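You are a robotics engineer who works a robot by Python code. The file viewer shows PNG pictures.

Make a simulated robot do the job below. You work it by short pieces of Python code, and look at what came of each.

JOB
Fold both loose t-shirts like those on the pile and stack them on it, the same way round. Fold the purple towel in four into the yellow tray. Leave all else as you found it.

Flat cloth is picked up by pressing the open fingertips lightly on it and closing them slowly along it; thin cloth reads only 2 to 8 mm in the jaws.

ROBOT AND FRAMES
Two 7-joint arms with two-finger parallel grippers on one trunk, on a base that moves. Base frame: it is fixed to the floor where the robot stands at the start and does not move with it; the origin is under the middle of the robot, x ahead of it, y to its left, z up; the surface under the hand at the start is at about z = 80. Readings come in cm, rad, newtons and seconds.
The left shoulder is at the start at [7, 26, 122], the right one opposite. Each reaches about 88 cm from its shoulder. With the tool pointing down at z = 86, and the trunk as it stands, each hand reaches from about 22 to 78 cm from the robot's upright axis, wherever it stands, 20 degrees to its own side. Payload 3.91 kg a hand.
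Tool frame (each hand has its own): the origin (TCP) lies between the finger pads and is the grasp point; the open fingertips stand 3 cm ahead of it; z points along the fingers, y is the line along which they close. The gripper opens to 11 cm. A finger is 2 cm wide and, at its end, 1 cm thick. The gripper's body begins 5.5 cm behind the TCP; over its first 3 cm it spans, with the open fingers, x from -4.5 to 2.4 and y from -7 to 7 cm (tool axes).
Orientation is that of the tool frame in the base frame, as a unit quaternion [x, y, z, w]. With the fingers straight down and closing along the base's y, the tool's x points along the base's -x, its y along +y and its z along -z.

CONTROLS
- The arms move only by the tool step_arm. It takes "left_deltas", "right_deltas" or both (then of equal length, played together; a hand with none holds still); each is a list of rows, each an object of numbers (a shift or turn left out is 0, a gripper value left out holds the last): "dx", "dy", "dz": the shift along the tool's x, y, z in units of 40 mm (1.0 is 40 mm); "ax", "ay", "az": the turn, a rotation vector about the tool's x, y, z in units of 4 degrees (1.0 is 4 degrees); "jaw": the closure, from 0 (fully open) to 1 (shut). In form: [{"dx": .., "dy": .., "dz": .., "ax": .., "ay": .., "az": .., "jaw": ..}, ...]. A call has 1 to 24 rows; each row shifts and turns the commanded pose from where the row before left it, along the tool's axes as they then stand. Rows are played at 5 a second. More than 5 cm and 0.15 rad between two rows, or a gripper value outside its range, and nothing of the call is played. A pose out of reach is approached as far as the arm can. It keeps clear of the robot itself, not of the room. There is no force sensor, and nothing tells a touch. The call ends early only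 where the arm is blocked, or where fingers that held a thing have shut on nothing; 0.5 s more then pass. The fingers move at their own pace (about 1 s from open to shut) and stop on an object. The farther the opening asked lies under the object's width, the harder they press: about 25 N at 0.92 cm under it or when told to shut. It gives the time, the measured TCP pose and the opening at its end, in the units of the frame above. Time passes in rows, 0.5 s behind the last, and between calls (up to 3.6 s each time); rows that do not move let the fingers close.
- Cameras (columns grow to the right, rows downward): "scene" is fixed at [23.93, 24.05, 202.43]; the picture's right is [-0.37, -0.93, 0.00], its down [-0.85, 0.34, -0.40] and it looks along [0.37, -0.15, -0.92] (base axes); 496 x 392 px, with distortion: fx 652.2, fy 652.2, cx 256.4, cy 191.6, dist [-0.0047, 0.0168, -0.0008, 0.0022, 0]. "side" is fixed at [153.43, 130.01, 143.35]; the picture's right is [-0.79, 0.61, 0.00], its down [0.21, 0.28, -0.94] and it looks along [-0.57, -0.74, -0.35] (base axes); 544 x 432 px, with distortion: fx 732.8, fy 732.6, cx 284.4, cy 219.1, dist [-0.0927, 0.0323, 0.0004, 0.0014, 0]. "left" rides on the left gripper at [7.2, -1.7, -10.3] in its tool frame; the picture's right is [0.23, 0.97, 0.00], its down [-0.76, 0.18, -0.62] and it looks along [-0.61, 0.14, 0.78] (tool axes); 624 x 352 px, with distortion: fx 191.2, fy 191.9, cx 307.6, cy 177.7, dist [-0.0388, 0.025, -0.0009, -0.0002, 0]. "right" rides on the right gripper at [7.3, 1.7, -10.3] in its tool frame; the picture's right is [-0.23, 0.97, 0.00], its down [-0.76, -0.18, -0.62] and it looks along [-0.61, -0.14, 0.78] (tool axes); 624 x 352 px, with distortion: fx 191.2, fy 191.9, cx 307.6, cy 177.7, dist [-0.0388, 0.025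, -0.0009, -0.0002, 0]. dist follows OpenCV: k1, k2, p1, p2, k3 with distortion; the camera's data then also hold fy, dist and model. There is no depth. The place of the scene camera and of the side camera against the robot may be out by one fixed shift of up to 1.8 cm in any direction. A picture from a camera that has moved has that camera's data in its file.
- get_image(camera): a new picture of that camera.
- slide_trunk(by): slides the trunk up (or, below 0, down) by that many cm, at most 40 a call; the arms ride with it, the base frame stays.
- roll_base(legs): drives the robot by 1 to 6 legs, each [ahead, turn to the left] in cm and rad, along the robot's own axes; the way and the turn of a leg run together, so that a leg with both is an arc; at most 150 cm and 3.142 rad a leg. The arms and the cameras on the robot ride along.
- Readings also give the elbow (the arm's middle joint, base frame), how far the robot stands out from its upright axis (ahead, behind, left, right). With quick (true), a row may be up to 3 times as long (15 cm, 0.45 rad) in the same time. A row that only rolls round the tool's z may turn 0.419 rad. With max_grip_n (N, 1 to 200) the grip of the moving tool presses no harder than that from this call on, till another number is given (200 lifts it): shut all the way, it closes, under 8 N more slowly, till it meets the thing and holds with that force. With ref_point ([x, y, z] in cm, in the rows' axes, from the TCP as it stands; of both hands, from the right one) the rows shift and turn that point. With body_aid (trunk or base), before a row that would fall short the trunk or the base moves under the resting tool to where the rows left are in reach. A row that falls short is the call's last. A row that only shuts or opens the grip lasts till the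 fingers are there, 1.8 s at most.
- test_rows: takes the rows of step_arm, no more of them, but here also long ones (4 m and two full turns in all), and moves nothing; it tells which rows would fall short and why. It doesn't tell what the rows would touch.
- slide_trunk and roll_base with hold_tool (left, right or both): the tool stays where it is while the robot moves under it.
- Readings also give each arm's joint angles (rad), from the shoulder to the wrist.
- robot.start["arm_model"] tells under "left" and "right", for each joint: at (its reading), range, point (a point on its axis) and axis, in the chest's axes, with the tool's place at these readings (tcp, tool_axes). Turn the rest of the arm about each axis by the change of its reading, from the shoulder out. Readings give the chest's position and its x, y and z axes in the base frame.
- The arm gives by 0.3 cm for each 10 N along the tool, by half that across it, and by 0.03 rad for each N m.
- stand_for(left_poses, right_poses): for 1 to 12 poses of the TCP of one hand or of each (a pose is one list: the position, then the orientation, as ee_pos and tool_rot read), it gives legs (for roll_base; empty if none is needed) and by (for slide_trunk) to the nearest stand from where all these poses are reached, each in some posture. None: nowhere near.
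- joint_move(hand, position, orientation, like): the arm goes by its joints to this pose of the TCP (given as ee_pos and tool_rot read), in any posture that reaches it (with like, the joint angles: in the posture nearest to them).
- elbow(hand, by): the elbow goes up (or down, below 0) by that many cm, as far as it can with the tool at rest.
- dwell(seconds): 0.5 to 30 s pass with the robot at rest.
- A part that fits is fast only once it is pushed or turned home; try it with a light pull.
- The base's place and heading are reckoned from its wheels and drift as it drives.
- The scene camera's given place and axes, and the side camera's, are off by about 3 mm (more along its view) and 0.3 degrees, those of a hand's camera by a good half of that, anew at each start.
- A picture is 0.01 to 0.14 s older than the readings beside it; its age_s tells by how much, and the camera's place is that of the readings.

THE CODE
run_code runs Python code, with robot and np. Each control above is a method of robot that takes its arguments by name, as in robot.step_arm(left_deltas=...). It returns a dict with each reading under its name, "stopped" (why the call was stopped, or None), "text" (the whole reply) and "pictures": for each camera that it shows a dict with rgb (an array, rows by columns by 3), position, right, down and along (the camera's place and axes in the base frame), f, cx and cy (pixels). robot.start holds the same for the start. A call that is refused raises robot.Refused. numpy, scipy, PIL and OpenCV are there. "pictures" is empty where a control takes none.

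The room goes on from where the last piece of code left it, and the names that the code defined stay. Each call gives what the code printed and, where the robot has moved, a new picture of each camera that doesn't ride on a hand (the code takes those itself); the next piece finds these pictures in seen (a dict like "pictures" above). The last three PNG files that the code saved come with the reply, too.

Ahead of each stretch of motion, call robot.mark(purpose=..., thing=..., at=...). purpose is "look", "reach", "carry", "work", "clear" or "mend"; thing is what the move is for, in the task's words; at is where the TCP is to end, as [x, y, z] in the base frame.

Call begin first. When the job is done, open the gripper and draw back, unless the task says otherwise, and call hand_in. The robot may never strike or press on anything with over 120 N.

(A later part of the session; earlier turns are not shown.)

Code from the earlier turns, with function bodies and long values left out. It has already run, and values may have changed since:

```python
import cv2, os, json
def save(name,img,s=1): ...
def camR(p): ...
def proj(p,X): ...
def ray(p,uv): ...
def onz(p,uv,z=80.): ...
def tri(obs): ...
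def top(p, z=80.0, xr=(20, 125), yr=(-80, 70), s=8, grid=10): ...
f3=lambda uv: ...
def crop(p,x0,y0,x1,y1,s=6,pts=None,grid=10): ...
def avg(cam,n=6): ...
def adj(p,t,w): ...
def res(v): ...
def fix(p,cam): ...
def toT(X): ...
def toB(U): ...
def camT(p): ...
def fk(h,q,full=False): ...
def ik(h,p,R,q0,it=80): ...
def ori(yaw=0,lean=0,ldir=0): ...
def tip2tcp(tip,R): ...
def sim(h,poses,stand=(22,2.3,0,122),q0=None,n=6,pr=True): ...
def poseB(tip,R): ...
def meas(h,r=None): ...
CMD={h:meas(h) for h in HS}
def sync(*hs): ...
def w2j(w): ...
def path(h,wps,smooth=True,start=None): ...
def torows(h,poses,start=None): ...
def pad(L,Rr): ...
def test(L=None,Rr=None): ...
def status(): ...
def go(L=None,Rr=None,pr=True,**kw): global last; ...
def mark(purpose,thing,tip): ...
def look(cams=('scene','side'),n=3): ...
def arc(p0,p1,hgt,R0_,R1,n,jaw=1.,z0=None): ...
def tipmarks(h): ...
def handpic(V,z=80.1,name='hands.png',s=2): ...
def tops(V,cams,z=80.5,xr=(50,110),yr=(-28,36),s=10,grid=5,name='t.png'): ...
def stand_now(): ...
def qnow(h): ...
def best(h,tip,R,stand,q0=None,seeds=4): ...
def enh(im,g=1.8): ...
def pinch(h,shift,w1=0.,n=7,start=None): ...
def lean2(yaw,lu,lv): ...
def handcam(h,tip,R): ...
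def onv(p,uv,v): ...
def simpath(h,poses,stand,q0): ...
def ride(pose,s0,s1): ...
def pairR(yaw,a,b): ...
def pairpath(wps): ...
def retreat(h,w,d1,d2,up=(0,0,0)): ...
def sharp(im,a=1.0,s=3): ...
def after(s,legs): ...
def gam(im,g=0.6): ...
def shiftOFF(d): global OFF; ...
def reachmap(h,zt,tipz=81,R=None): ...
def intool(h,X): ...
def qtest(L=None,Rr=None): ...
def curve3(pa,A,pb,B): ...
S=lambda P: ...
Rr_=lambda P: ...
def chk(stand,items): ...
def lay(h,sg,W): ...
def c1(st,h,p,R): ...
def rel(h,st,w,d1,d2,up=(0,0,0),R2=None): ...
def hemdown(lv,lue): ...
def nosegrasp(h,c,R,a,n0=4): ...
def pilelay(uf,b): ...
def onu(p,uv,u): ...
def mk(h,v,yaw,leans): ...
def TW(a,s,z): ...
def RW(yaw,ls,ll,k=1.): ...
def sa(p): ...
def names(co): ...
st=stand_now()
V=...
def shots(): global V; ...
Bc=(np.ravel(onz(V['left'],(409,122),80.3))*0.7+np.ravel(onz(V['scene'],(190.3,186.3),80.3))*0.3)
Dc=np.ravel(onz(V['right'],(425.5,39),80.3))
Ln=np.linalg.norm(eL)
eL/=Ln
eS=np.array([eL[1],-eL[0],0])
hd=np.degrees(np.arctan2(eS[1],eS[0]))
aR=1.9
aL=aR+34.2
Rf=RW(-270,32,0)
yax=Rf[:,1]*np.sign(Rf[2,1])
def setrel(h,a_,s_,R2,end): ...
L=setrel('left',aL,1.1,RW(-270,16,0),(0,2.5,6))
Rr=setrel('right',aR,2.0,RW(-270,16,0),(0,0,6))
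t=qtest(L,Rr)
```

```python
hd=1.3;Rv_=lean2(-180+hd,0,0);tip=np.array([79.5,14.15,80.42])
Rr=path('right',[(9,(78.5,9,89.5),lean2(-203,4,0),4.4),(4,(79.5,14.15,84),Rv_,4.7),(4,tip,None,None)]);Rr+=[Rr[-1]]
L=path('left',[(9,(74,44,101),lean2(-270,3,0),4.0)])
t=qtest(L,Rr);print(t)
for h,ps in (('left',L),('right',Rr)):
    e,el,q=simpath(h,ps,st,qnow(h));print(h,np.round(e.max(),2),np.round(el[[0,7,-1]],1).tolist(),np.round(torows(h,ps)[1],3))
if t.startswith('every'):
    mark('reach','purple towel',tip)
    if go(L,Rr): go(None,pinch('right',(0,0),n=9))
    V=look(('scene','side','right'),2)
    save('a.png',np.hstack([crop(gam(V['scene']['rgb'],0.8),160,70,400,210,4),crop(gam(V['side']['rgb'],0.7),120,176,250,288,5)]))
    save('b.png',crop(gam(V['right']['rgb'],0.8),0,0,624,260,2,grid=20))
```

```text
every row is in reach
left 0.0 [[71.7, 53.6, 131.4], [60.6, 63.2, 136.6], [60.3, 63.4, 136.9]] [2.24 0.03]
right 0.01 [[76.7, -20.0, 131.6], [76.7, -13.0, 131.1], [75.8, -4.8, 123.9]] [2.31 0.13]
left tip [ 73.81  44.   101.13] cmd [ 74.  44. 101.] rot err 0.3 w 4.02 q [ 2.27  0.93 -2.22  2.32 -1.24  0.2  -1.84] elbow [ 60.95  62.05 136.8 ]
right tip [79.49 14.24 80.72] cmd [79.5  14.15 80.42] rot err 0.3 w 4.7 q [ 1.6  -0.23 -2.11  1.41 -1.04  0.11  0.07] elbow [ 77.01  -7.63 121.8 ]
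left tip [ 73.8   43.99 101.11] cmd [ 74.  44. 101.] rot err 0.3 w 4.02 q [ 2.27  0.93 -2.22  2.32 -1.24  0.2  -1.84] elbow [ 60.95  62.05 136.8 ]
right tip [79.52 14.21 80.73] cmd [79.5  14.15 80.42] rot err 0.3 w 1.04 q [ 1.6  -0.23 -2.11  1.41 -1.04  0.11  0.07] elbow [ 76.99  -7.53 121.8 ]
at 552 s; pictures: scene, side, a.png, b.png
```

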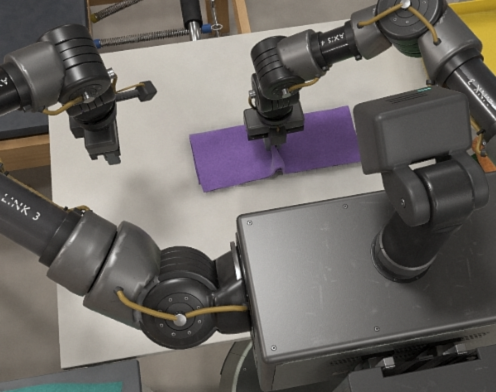

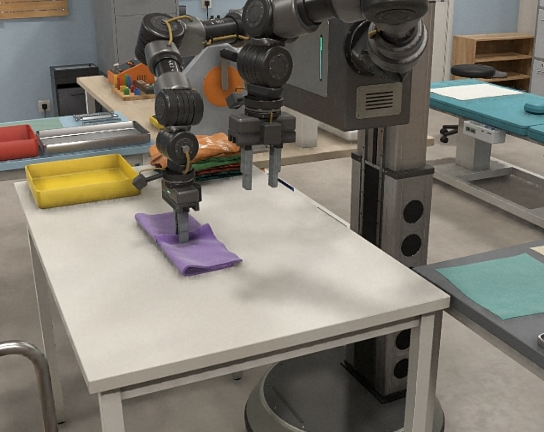

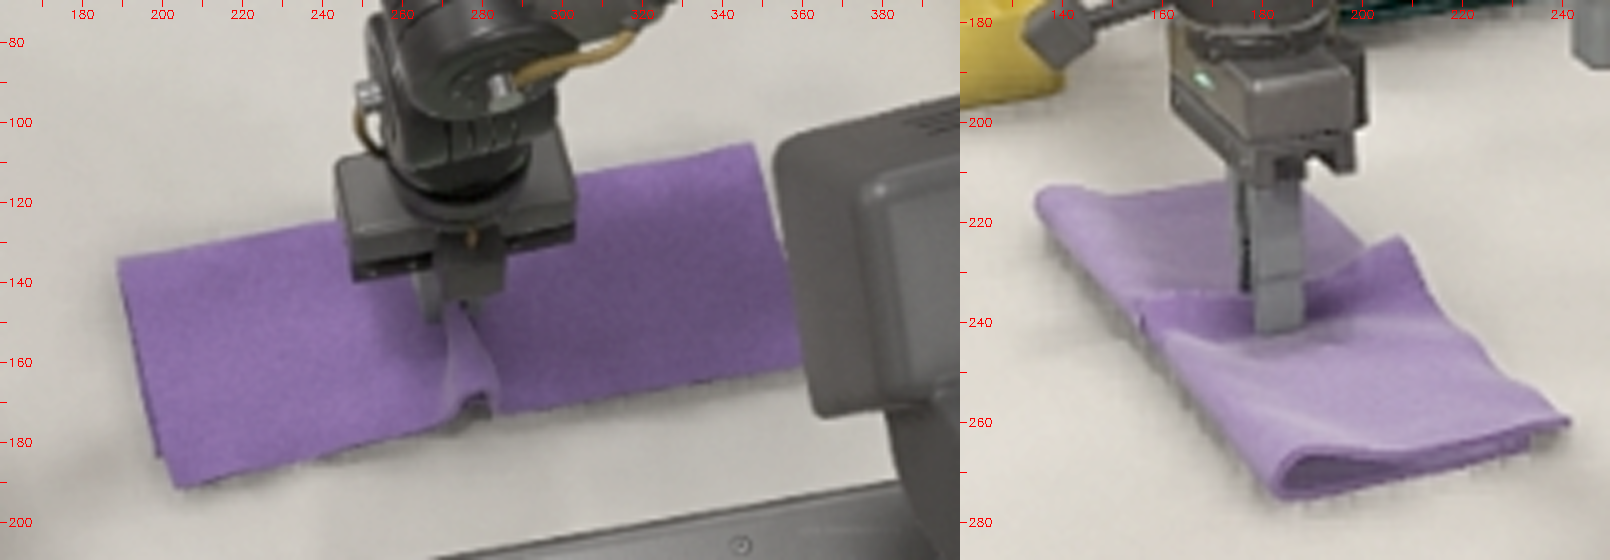

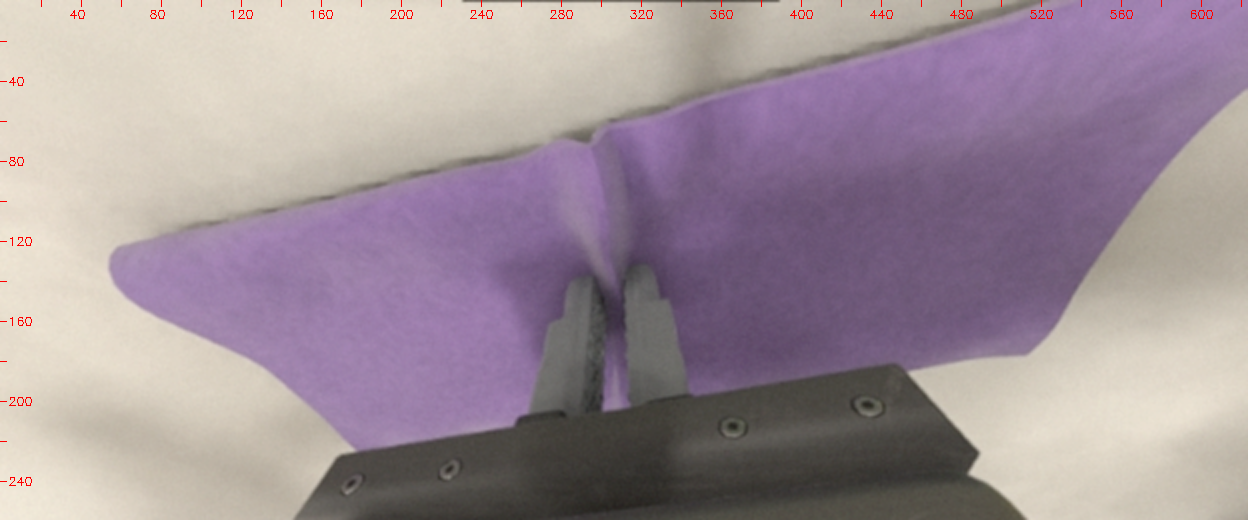

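```python
p=CMD['right'][0]
Rr=path('right',[(5,(p[0],p[1],86),None,None),(6,(p[0],p[1],95.5),None,None),(4,(p[0]+0.7,p[1]-1,101),lean2(-179,2,0),None),(11,(91.3,-11.5,102.3),lean2(-180,3,5),None),
   (5,(92.2,-19.5,99.3),lean2(-180,2,12),None),(5,(92.2,-27,96.6),lean2(-180,0,22),None),(5,(92.2,-34,91.7),lean2(-180,0,29),None),(4,(92.2,-39.2,86.6),lean2(-180,0,32),None),(4,(92.2,-41.5,83.6),lean2(-180,0,33),None)])
t=qtest(None,Rr);print(t)
e,el,q=simpath('right',Rr,st,qnow('right'));print(np.round(e.max(),2),np.round(el[[0,7,25,-1]],1).tolist(),np.round(torows('right',Rr)[1],3))
def shots2():
    global V
    V=look(('scene','side','right'),4)
    save('a.png',np.hstack([crop(gam(V['scene']['rgb'],0.7),406,0,496,120,6),crop(gam(V['side']['rgb'],0.7),15,100,155,220,6)]))
    save('b.png',crop(gam(V['right']['rgb'],0.8),0,0,624,260,2,grid=20))
    tops(V,('scene','right'),z=81.8,xr=(76,110),yr=(-52,-18),s=20,grid=2)
if t.startswith('every'):
    mark('work','purple towel',Rr[14][0])
    if go(None,Rr[:15],pr=False):
        mark('carry','purple towel',Rr[-1][0])
        go(None,Rr[15:])
    shots2()
```

```text
every row is in reach
0.01 [[76.3, -6.3, 122.0], [76.1, -7.7, 129.1], [72.7, -30.6, 136.5], [70.0, -39.9, 116.9]] [3.19 0.04]
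left tip [ 73.86  43.99 101.08] cmd [ 74.  44. 101.] rot err 0.1 w 4.02 q [ 2.27  0.93 -2.22  2.32 -1.24  0.19 -1.84] elbow [ 61.04  62.08 136.9 ]
right tip [ 92.18 -41.48  83.78] cmd [ 92.2 -41.5  83.6] rot err 0.5 w 0.84 q [ 1.47  0.69 -2.43  0.55 -0.67  1.25 -1.24] elbow [ 70.85 -41.37 117.2 ]
at 563 s; pictures: scene, side, a.png, b.png, t.png
```

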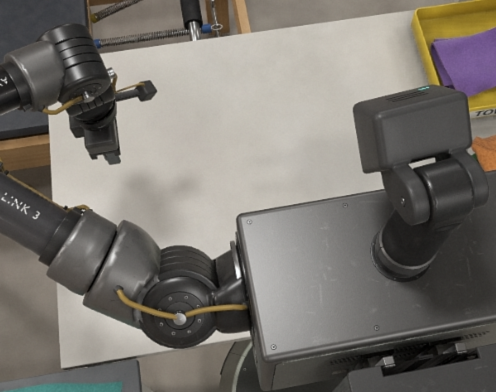

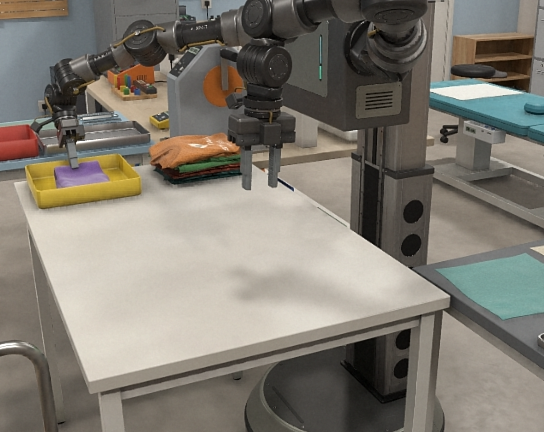

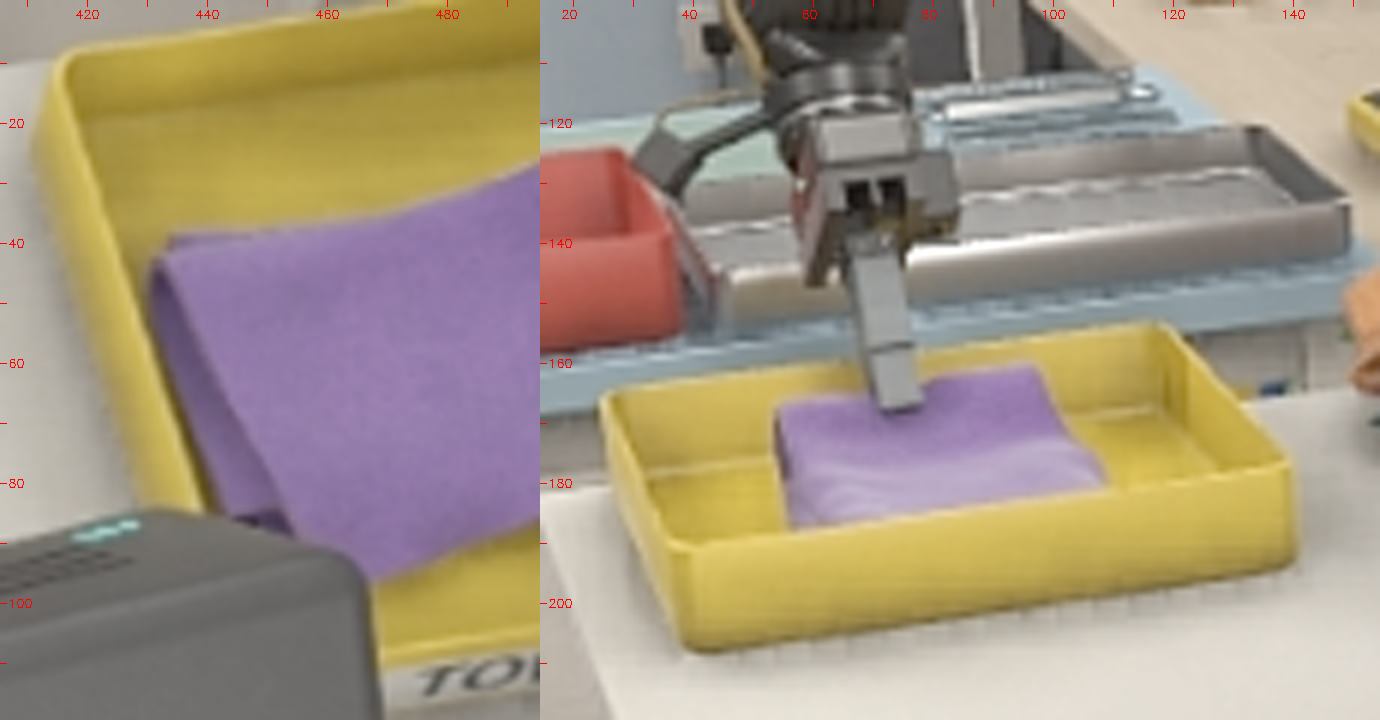

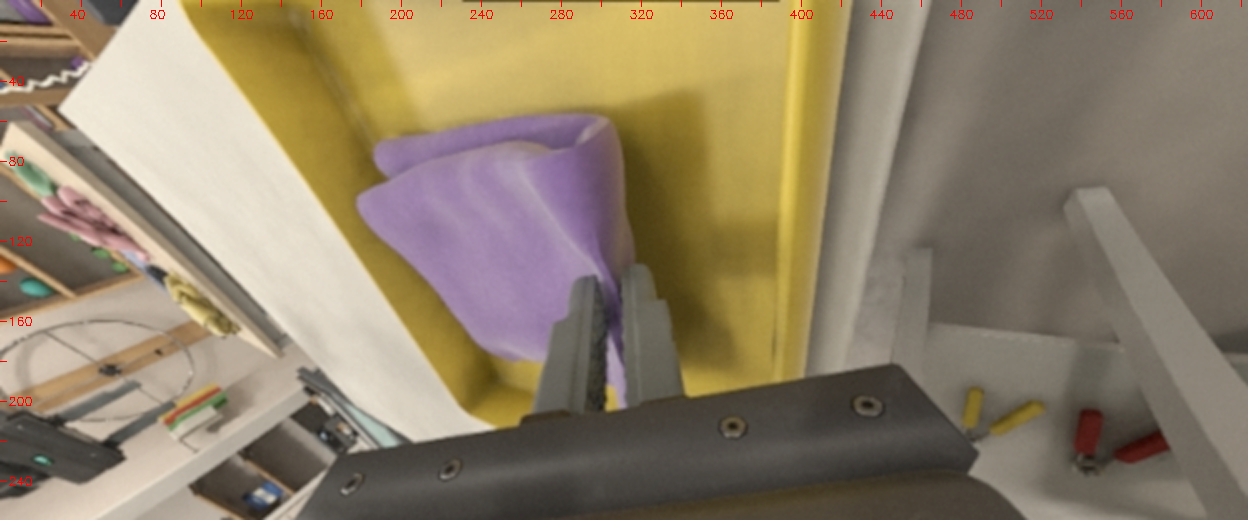

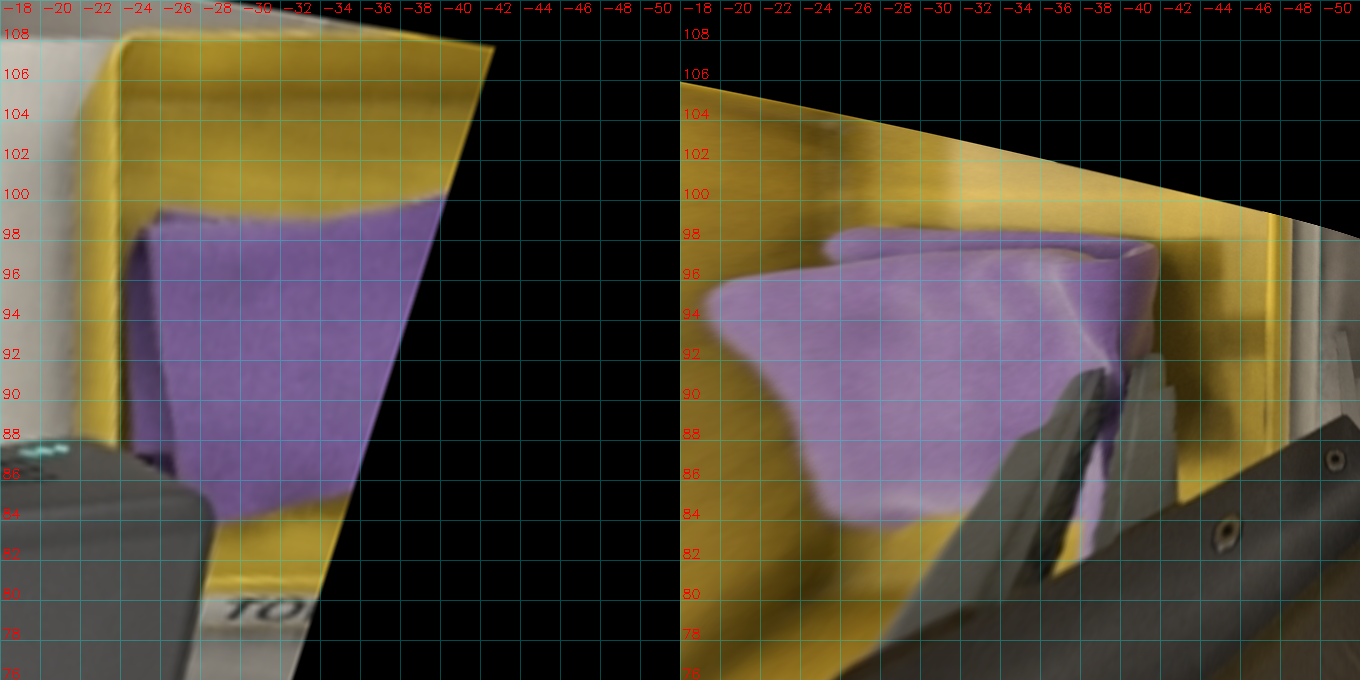

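```python
Rf=lean2(-180,0,33);yax=Rf[:,1]*np.sign(Rf[2,1]);p_=np.array([92.2,-41.7,82.5])
Rr=path('right',[(3,p_,None,None)]);q_=p_+yax*0.85
Rr+=path('right',[(3,q_,None,2.6),(1,None,None,None),(4,q_-Rf[:,2]*3.3,None,2.8),(4,(91,-41.5,92),lean2(-180,4,20),3.5),(7,(86,-35,103),lean2(-180,8,0),5.0)],start=Rr[-1])
t=qtest(None,Rr);print(t)
if t.startswith('every'):
    mark('carry','purple towel',p_)
    if go(None,Rr[:3],pr=True):
        mark('clear','purple towel',Rr[-1][0])
        go(None,Rr[3:])
    shots2()
```

```text
every row is in reach
left tip [ 73.86  43.98 101.09] cmd [ 74.  44. 101.] rot err 0.1 w 4.02 q [ 2.27  0.93 -2.22  2.32 -1.24  0.19 -1.84] elbow [ 61.04  62.08 136.9 ]
right tip [ 92.19 -41.69  82.75] cmd [ 92.2 -41.7  82.5] rot err 0.3 w 0.84 q [ 1.43  0.67 -2.43  0.49 -0.63  1.28 -1.21] elbow [ 70.94 -40.84 115.9 ]
left tip [ 73.85  44.02 101.08] cmd [ 74.  44. 101.] rot err 0.1 w 4.02 q [ 2.27  0.93 -2.22  2.32 -1.24  0.19 -1.84] elbow [ 60.95  62.05 136.8 ]
right tip [ 85.98 -34.86 103.19] cmd [ 86. -35. 103.] rot err 0.5 w 5.04 q [ 2.15  0.94 -2.13  1.76 -1.33  0.21 -0.79] elbow [ 62.11 -47.84 134.5 ]
at 569 s; pictures: scene, side, a.png, b.png, t.png
```

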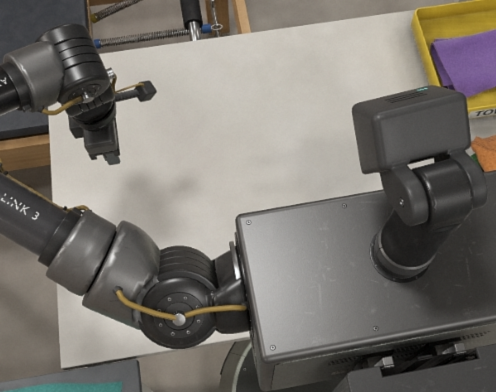

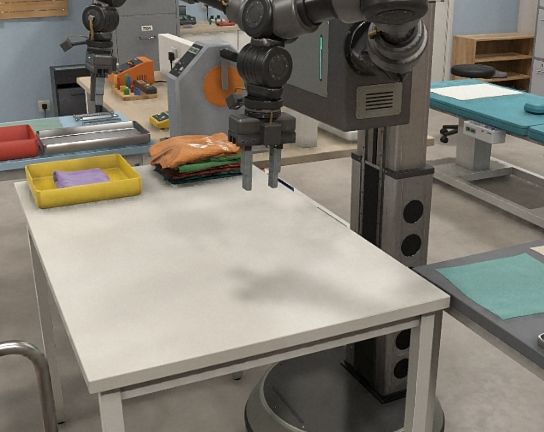

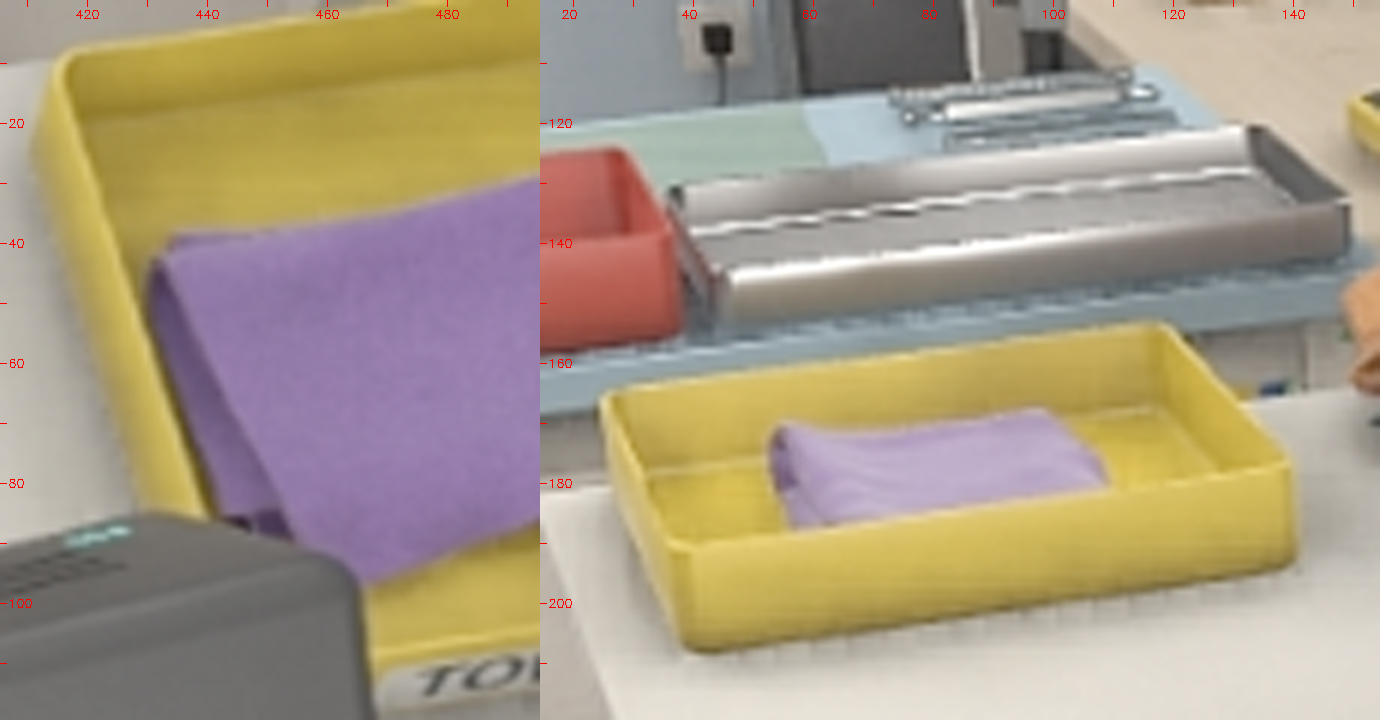

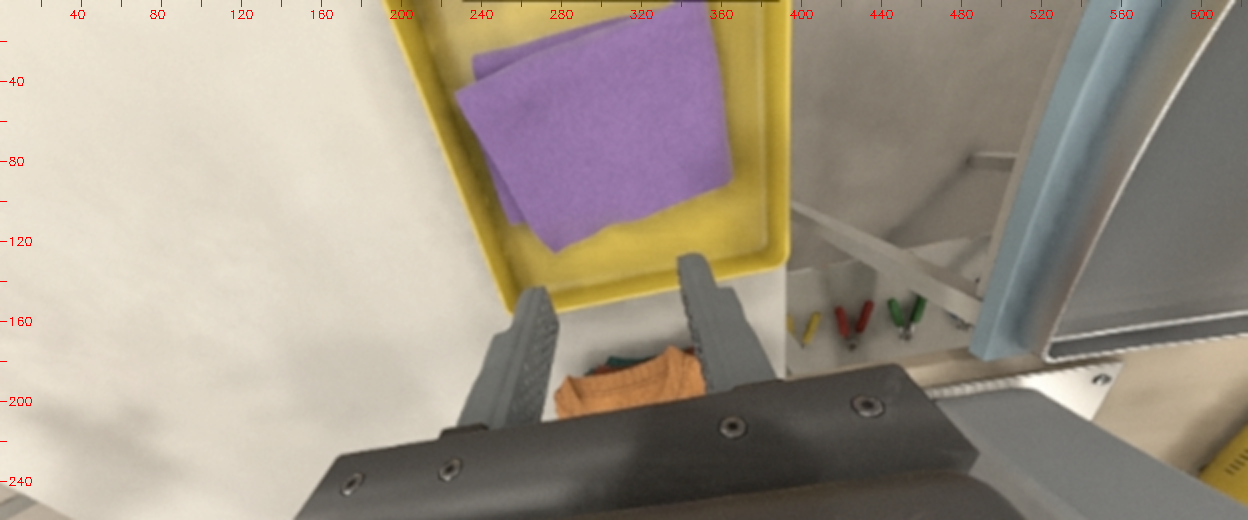

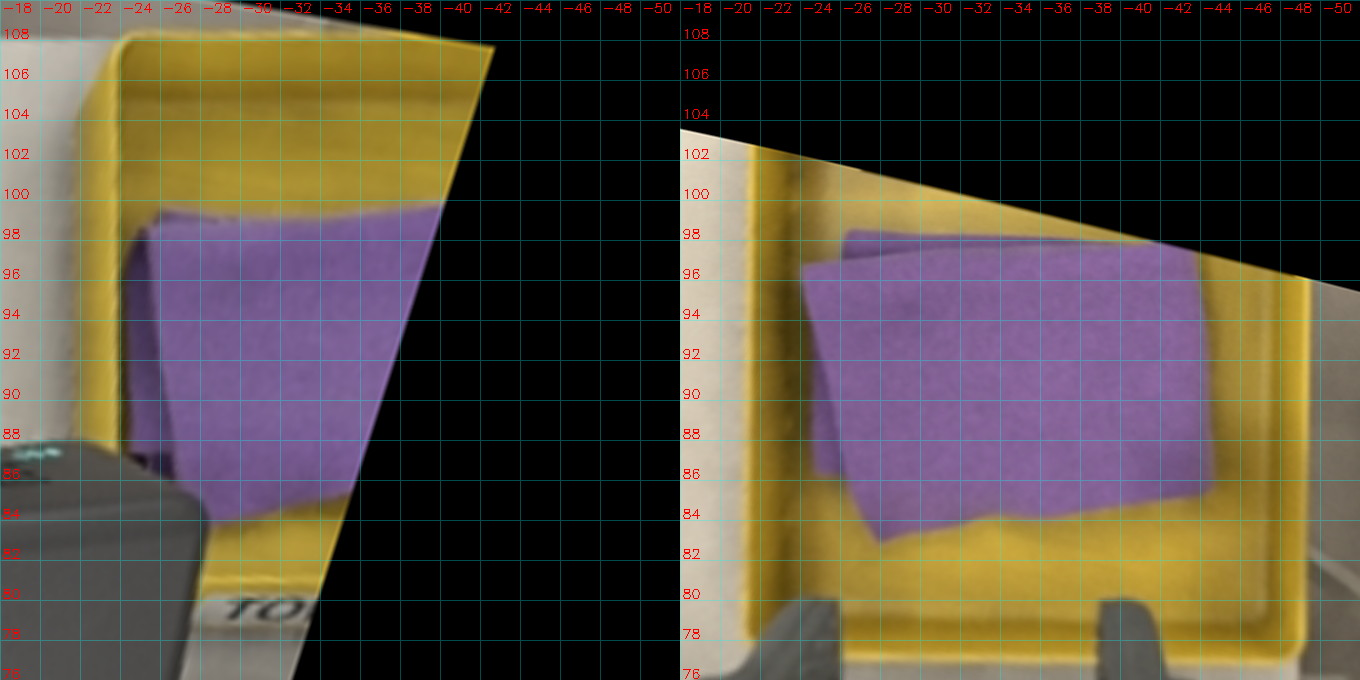

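```python
V=look(('scene','side','right'),12)
save('a.png',np.hstack([crop(gam(V['scene']['rgb'],0.55),425,30,485,102,12,grid=5),crop(gam(V['right']['rgb'],0.8),215,15,323,135,7.2 and 7,grid=10)[:840].repeat(1,0) if False else cv2.resize(crop(gam(V['right']['rgb'],0.8),215,15,323,135,7,grid=10),(778,864))]))
save('b.png',crop(gam(V['side']['rgb'],0.9),45,160,120,195,16,grid=5))
print('B',tri([(V['scene'],(442.5,85)),(V['right'],(254,111))]))
print('nose top',tri([(V['scene'],(433,43)),(V['right'],(227,46))]))
print('nose low',tri([(V['scene'],(434,38.5)),(V['right'],(236.5,28.5))]))
for z in (81,82,83): print(z,np.round(onz(V['right'],(277,125.5),z),1),np.round(onz(V['right'],(366,90),z),1))
print('fold near',tri([(V['side'],(99,168)),(V['right'],(366,90))]))
```

```text
B (array([ 86.89, -24.51,  82.31]), array([0.44, 0.44]))
nose top (array([ 96.72, -24.64,  83.85]), array([0.35, 0.35]))
nose low (array([ 98.9 , -26.16,  81.89]), array([0.6, 0.6]))
81 [[ 82.8 -27.7  81. ]] [[ 85.3 -44.8  81. ]]
82 [[ 83.1 -28.   82. ]] [[ 85.5 -44.6  82. ]]
83 [[ 83.3 -28.2  83. ]] [[ 85.6 -44.4  83. ]]
fold near (array([ 85.73, -44.62,  82.05]), array([0.26, 0.26]))
at 569 s; pictures: a.png, b.png
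```

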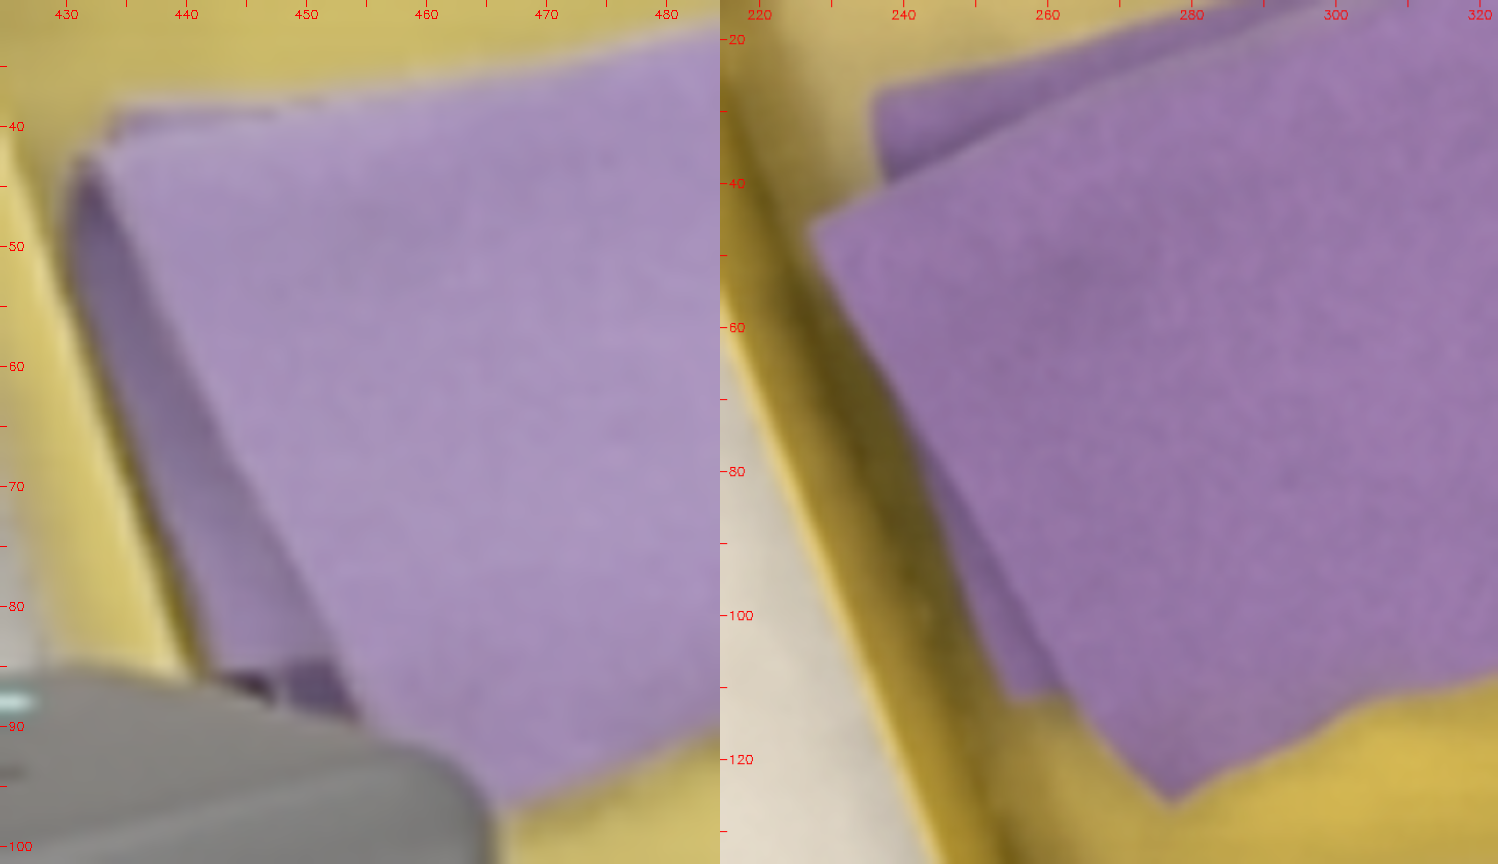

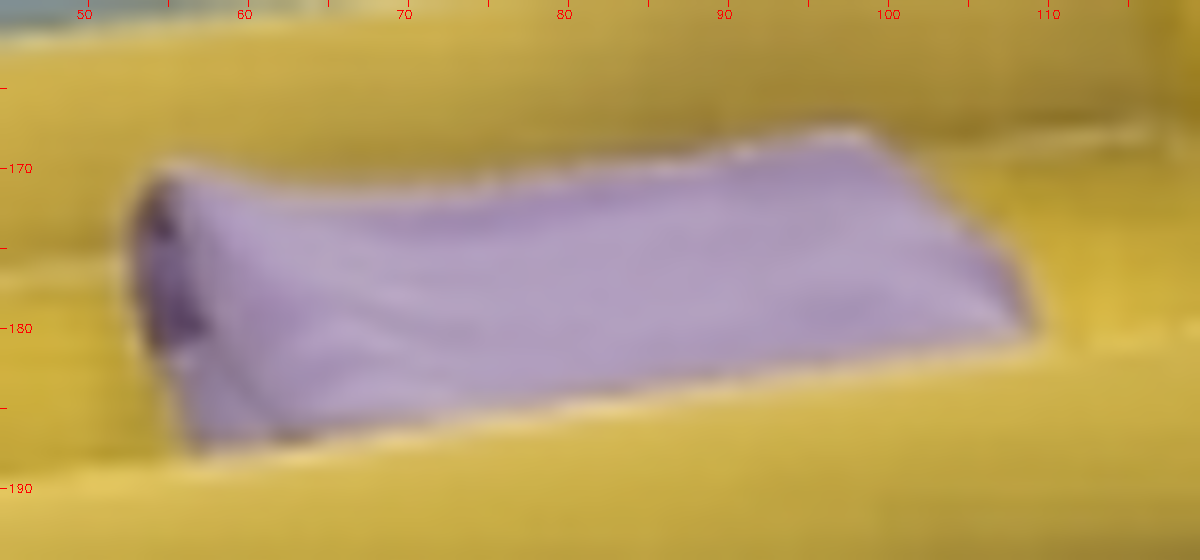

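```python
sync('right');Rp=lean2(-170,0,0);tip=np.array([84.15,-30.4,80.75])
Rr=path('right',[(6,(84.3,-30.8,89),Rp,3.3),(4,(84.15,-30.4,83.3),None,None)])
t=qtest(None,Rr+[(tip,Rp,0.7)]);print(t)
if t.startswith('every'):
    mark('mend','purple towel',tip)
    go(None,Rr)
    V=look(('scene','side','right'),4)
    tm=tipmarks('right');tm[:,2]=81.2
    save('b.png',crop(gam(V['right']['rgb'],0.8),170,20,450,230,5,proj(V['right'],tm),grid=10))
    save('t.png',top(V['right'],81.8,xr=(77,101),yr=(-46,-20),s=32,grid=1))
```

```text
every row is in reach
left tip [ 73.86  43.99 101.09] cmd [ 74.  44. 101.] rot err 0.1 w 4.02 q [ 2.27  0.93 -2.22  2.32 -1.24  0.2  -1.84] elbow [ 60.95  62.05 136.8 ]
right tip [ 84.17 -30.48  83.23] cmd [ 84.15 -30.4   83.3 ] rot err 0.4 w 3.32 q [ 1.71  0.81 -2.19  1.68 -1.04  0.04 -0.9 ] elbow [ 68.65 -44.5  124.5 ]
at 571 s; pictures: scene, side, b.png, t.png
```

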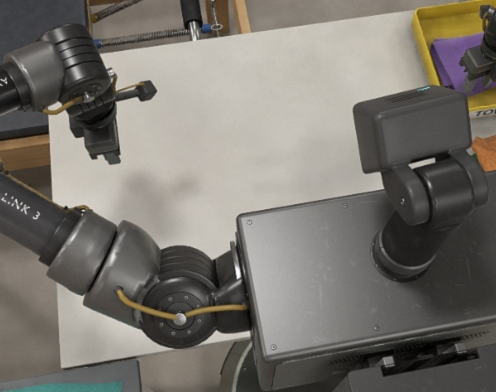

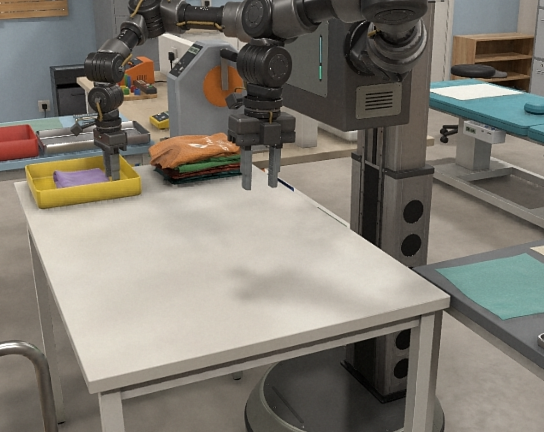

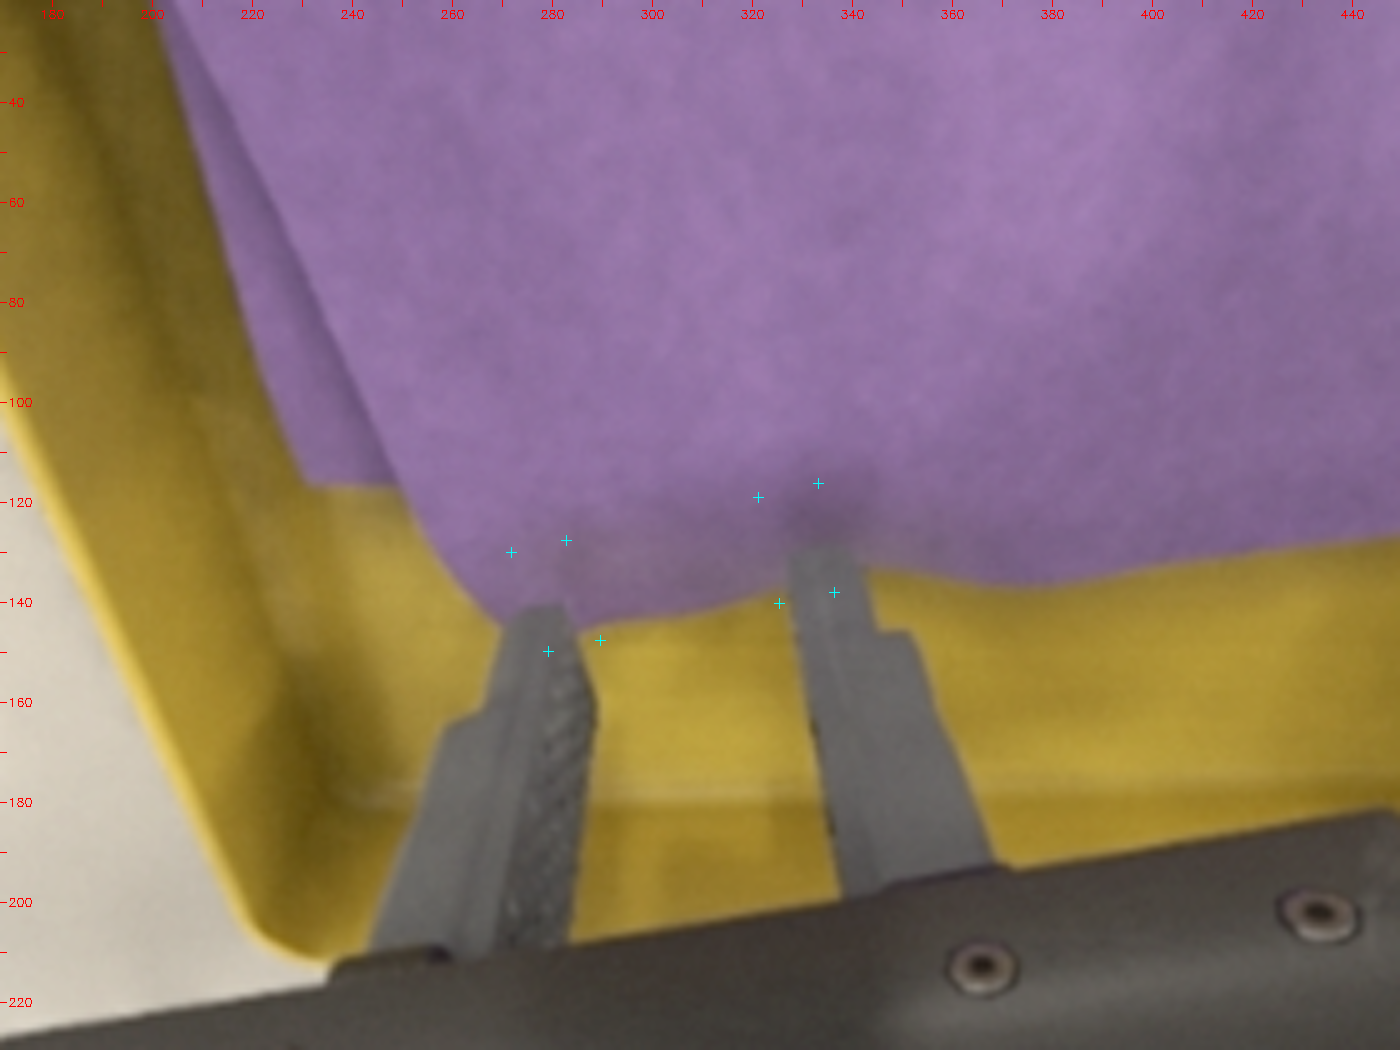

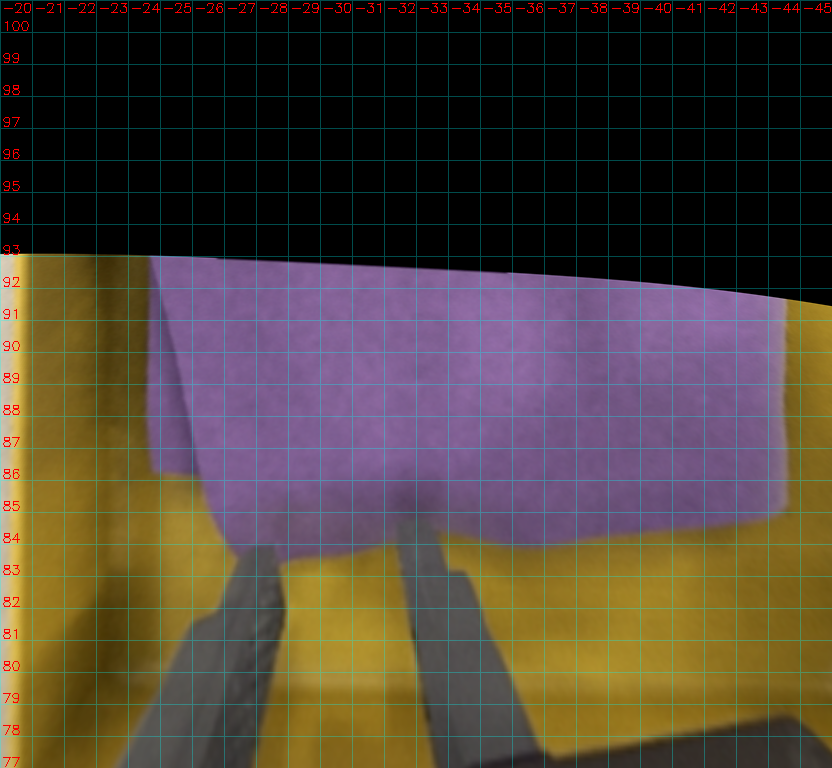

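```python
Rr=path('right',[(5,(84.15,-30.0,80.65),None,None)]);Rr+=[Rr[-1]]
go(None,Rr)
V=look(('right',),3)
save('b.png',crop(gam(V['right']['rgb'],0.8),170,20,450,230,4,grid=10))
```

```text
left tip [ 73.8   44.01 101.09] cmd [ 74.  44. 101.] rot err 0.3 w 4.02 q [ 2.26  0.93 -2.23  2.32 -1.24  0.19 -1.84] elbow [ 61.04  62.08 136.9 ]
right tip [ 84.3  -30.01  80.9 ] cmd [ 84.15 -30.    80.65] rot err 0.6 w 3.22 q [ 1.62  0.79 -2.14  1.63 -1.04 -0.01 -0.92] elbow [ 69.16 -43.98 122.4 ]
at 573 s; pictures: scene, side, b.png
```

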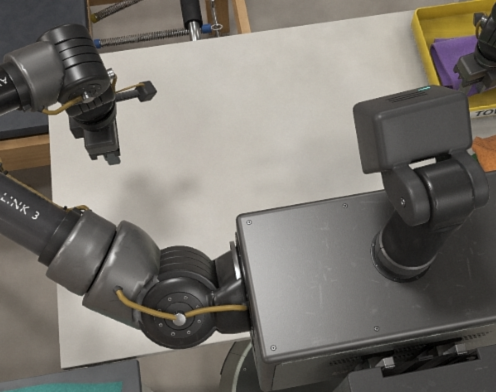

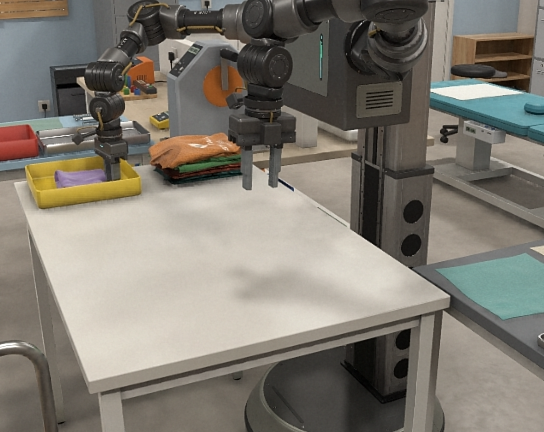

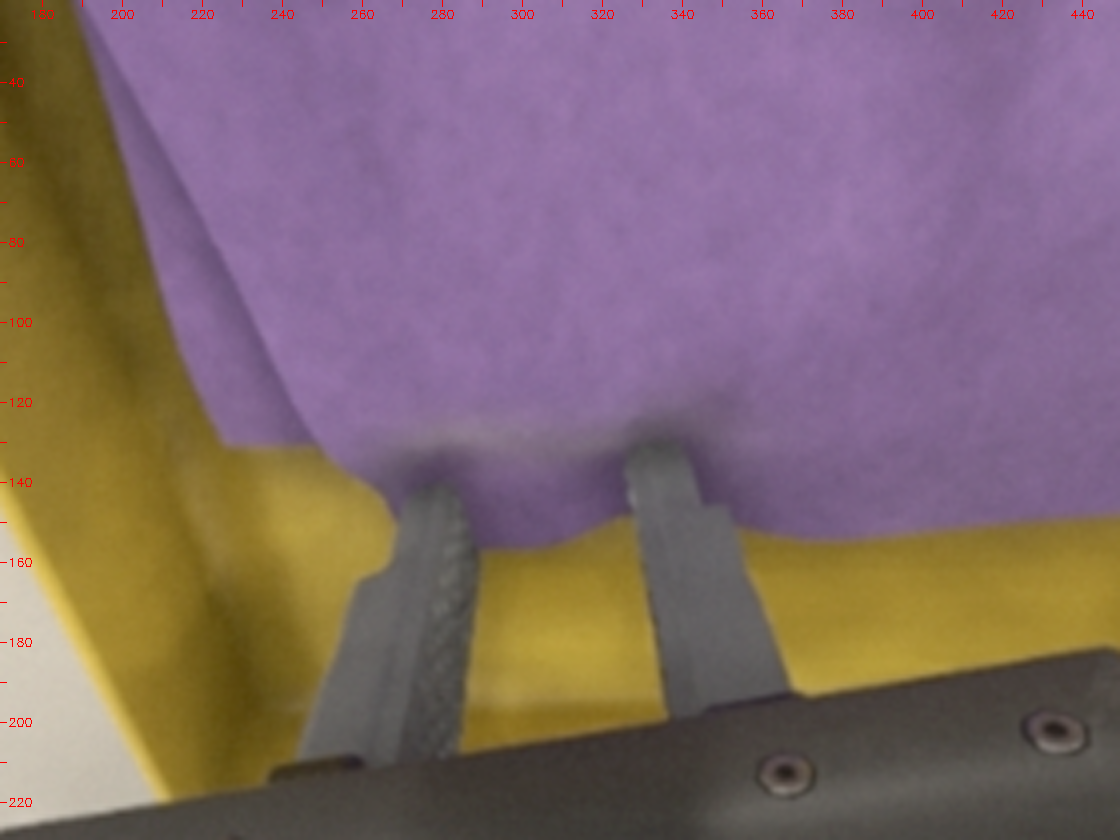

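```python
go(None,pinch('right',(0.23,-1.3),n=8))
V=look(('scene','right'),3)
save('b.png',crop(gam(V['right']['rgb'],0.8),150,0,450,220,4,grid=10))
```

```text
left tip [ 73.82  44.03 101.09] cmd [ 74.  44. 101.] rot err 0.3 w 4.02 q [ 2.27  0.93 -2.23  2.32 -1.24  0.19 -1.84] elbow [ 61.04  62.08 136.9 ]
right tip [ 84.49 -31.31  80.9 ] cmd [ 84.38 -31.3   80.65] rot err 0.5 w 0.42 q [ 1.62  0.81 -2.14  1.61 -1.03  0.02 -0.97] elbow [ 68.67 -44.6  122.4 ]
at 575 s; pictures: scene, side, b.png
```

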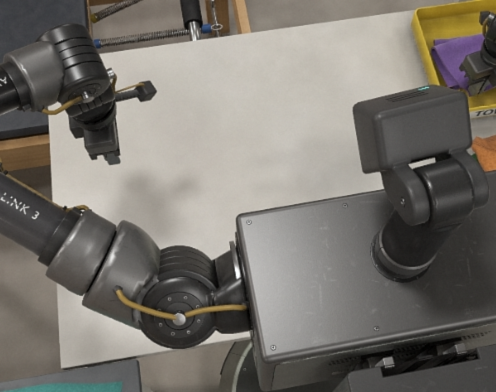

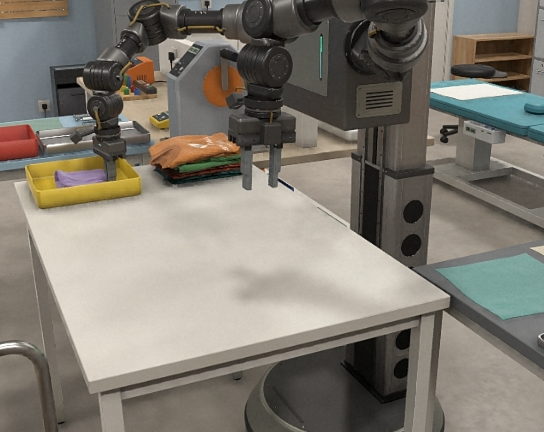

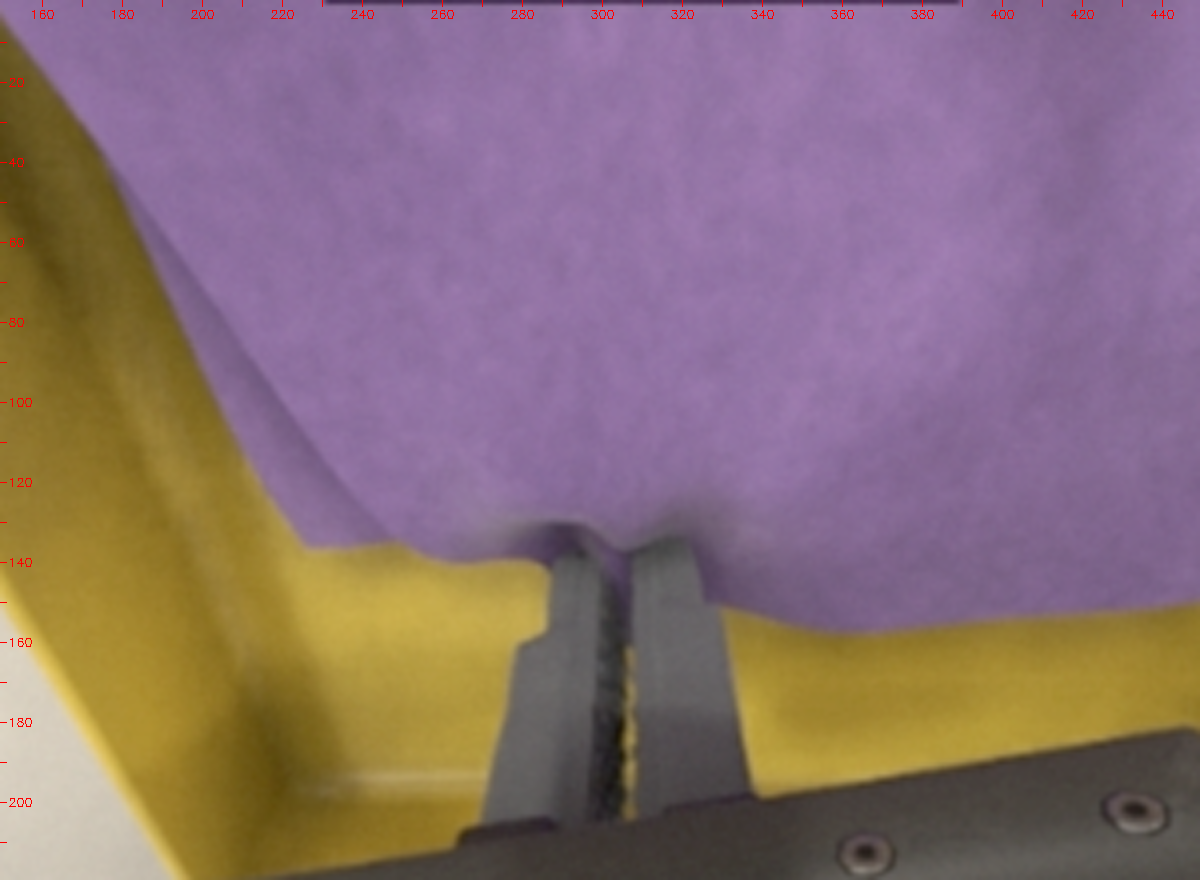

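```python
Rr=path('right',[(4,(84.8,-31.4,84.0),lean2(-173,3,3),None),(6,(89.3,-32.1,85.3),lean2(-182,8,10),None)])
t=qtest(None,Rr);print(t)
if t.startswith('every'):
    mark('mend','purple towel',Rr[-1][0])
    go(None,Rr)
    V=look(('scene','side','right'),4)
    save('a.png',np.hstack([crop(gam(V['scene']['rgb'],0.7),406,0,496,120,6),crop(gam(V['side']['rgb'],0.7),35,130,135,215,8.47 and 8)[:680].repeat(1,0) if False else cv2.resize(crop(gam(V['side']['rgb'],0.7),35,125,135,215,8),(800,720))]))
    save('b.png',crop(gam(V['right']['rgb'],0.8),100,0,500,240,3,grid=10))
```

```text
every row is in reach
left tip [ 73.85  43.98 101.1 ] cmd [ 74.  44. 101.] rot err 0.1 w 4.02 q [ 2.27  0.93 -2.23  2.32 -1.24  0.19 -1.84] elbow [ 61.04  62.08 136.9 ]
right tip [ 89.35 -32.14  85.36] cmd [ 89.3 -32.1  85.3] rot err 0.4 w 0.42 q [ 1.65  0.92 -2.03  1.54 -0.95  0.12 -0.91] elbow [ 65.79 -47.36 123.1 ]
at 578 s; pictures: scene, side, a.png, b.png
```

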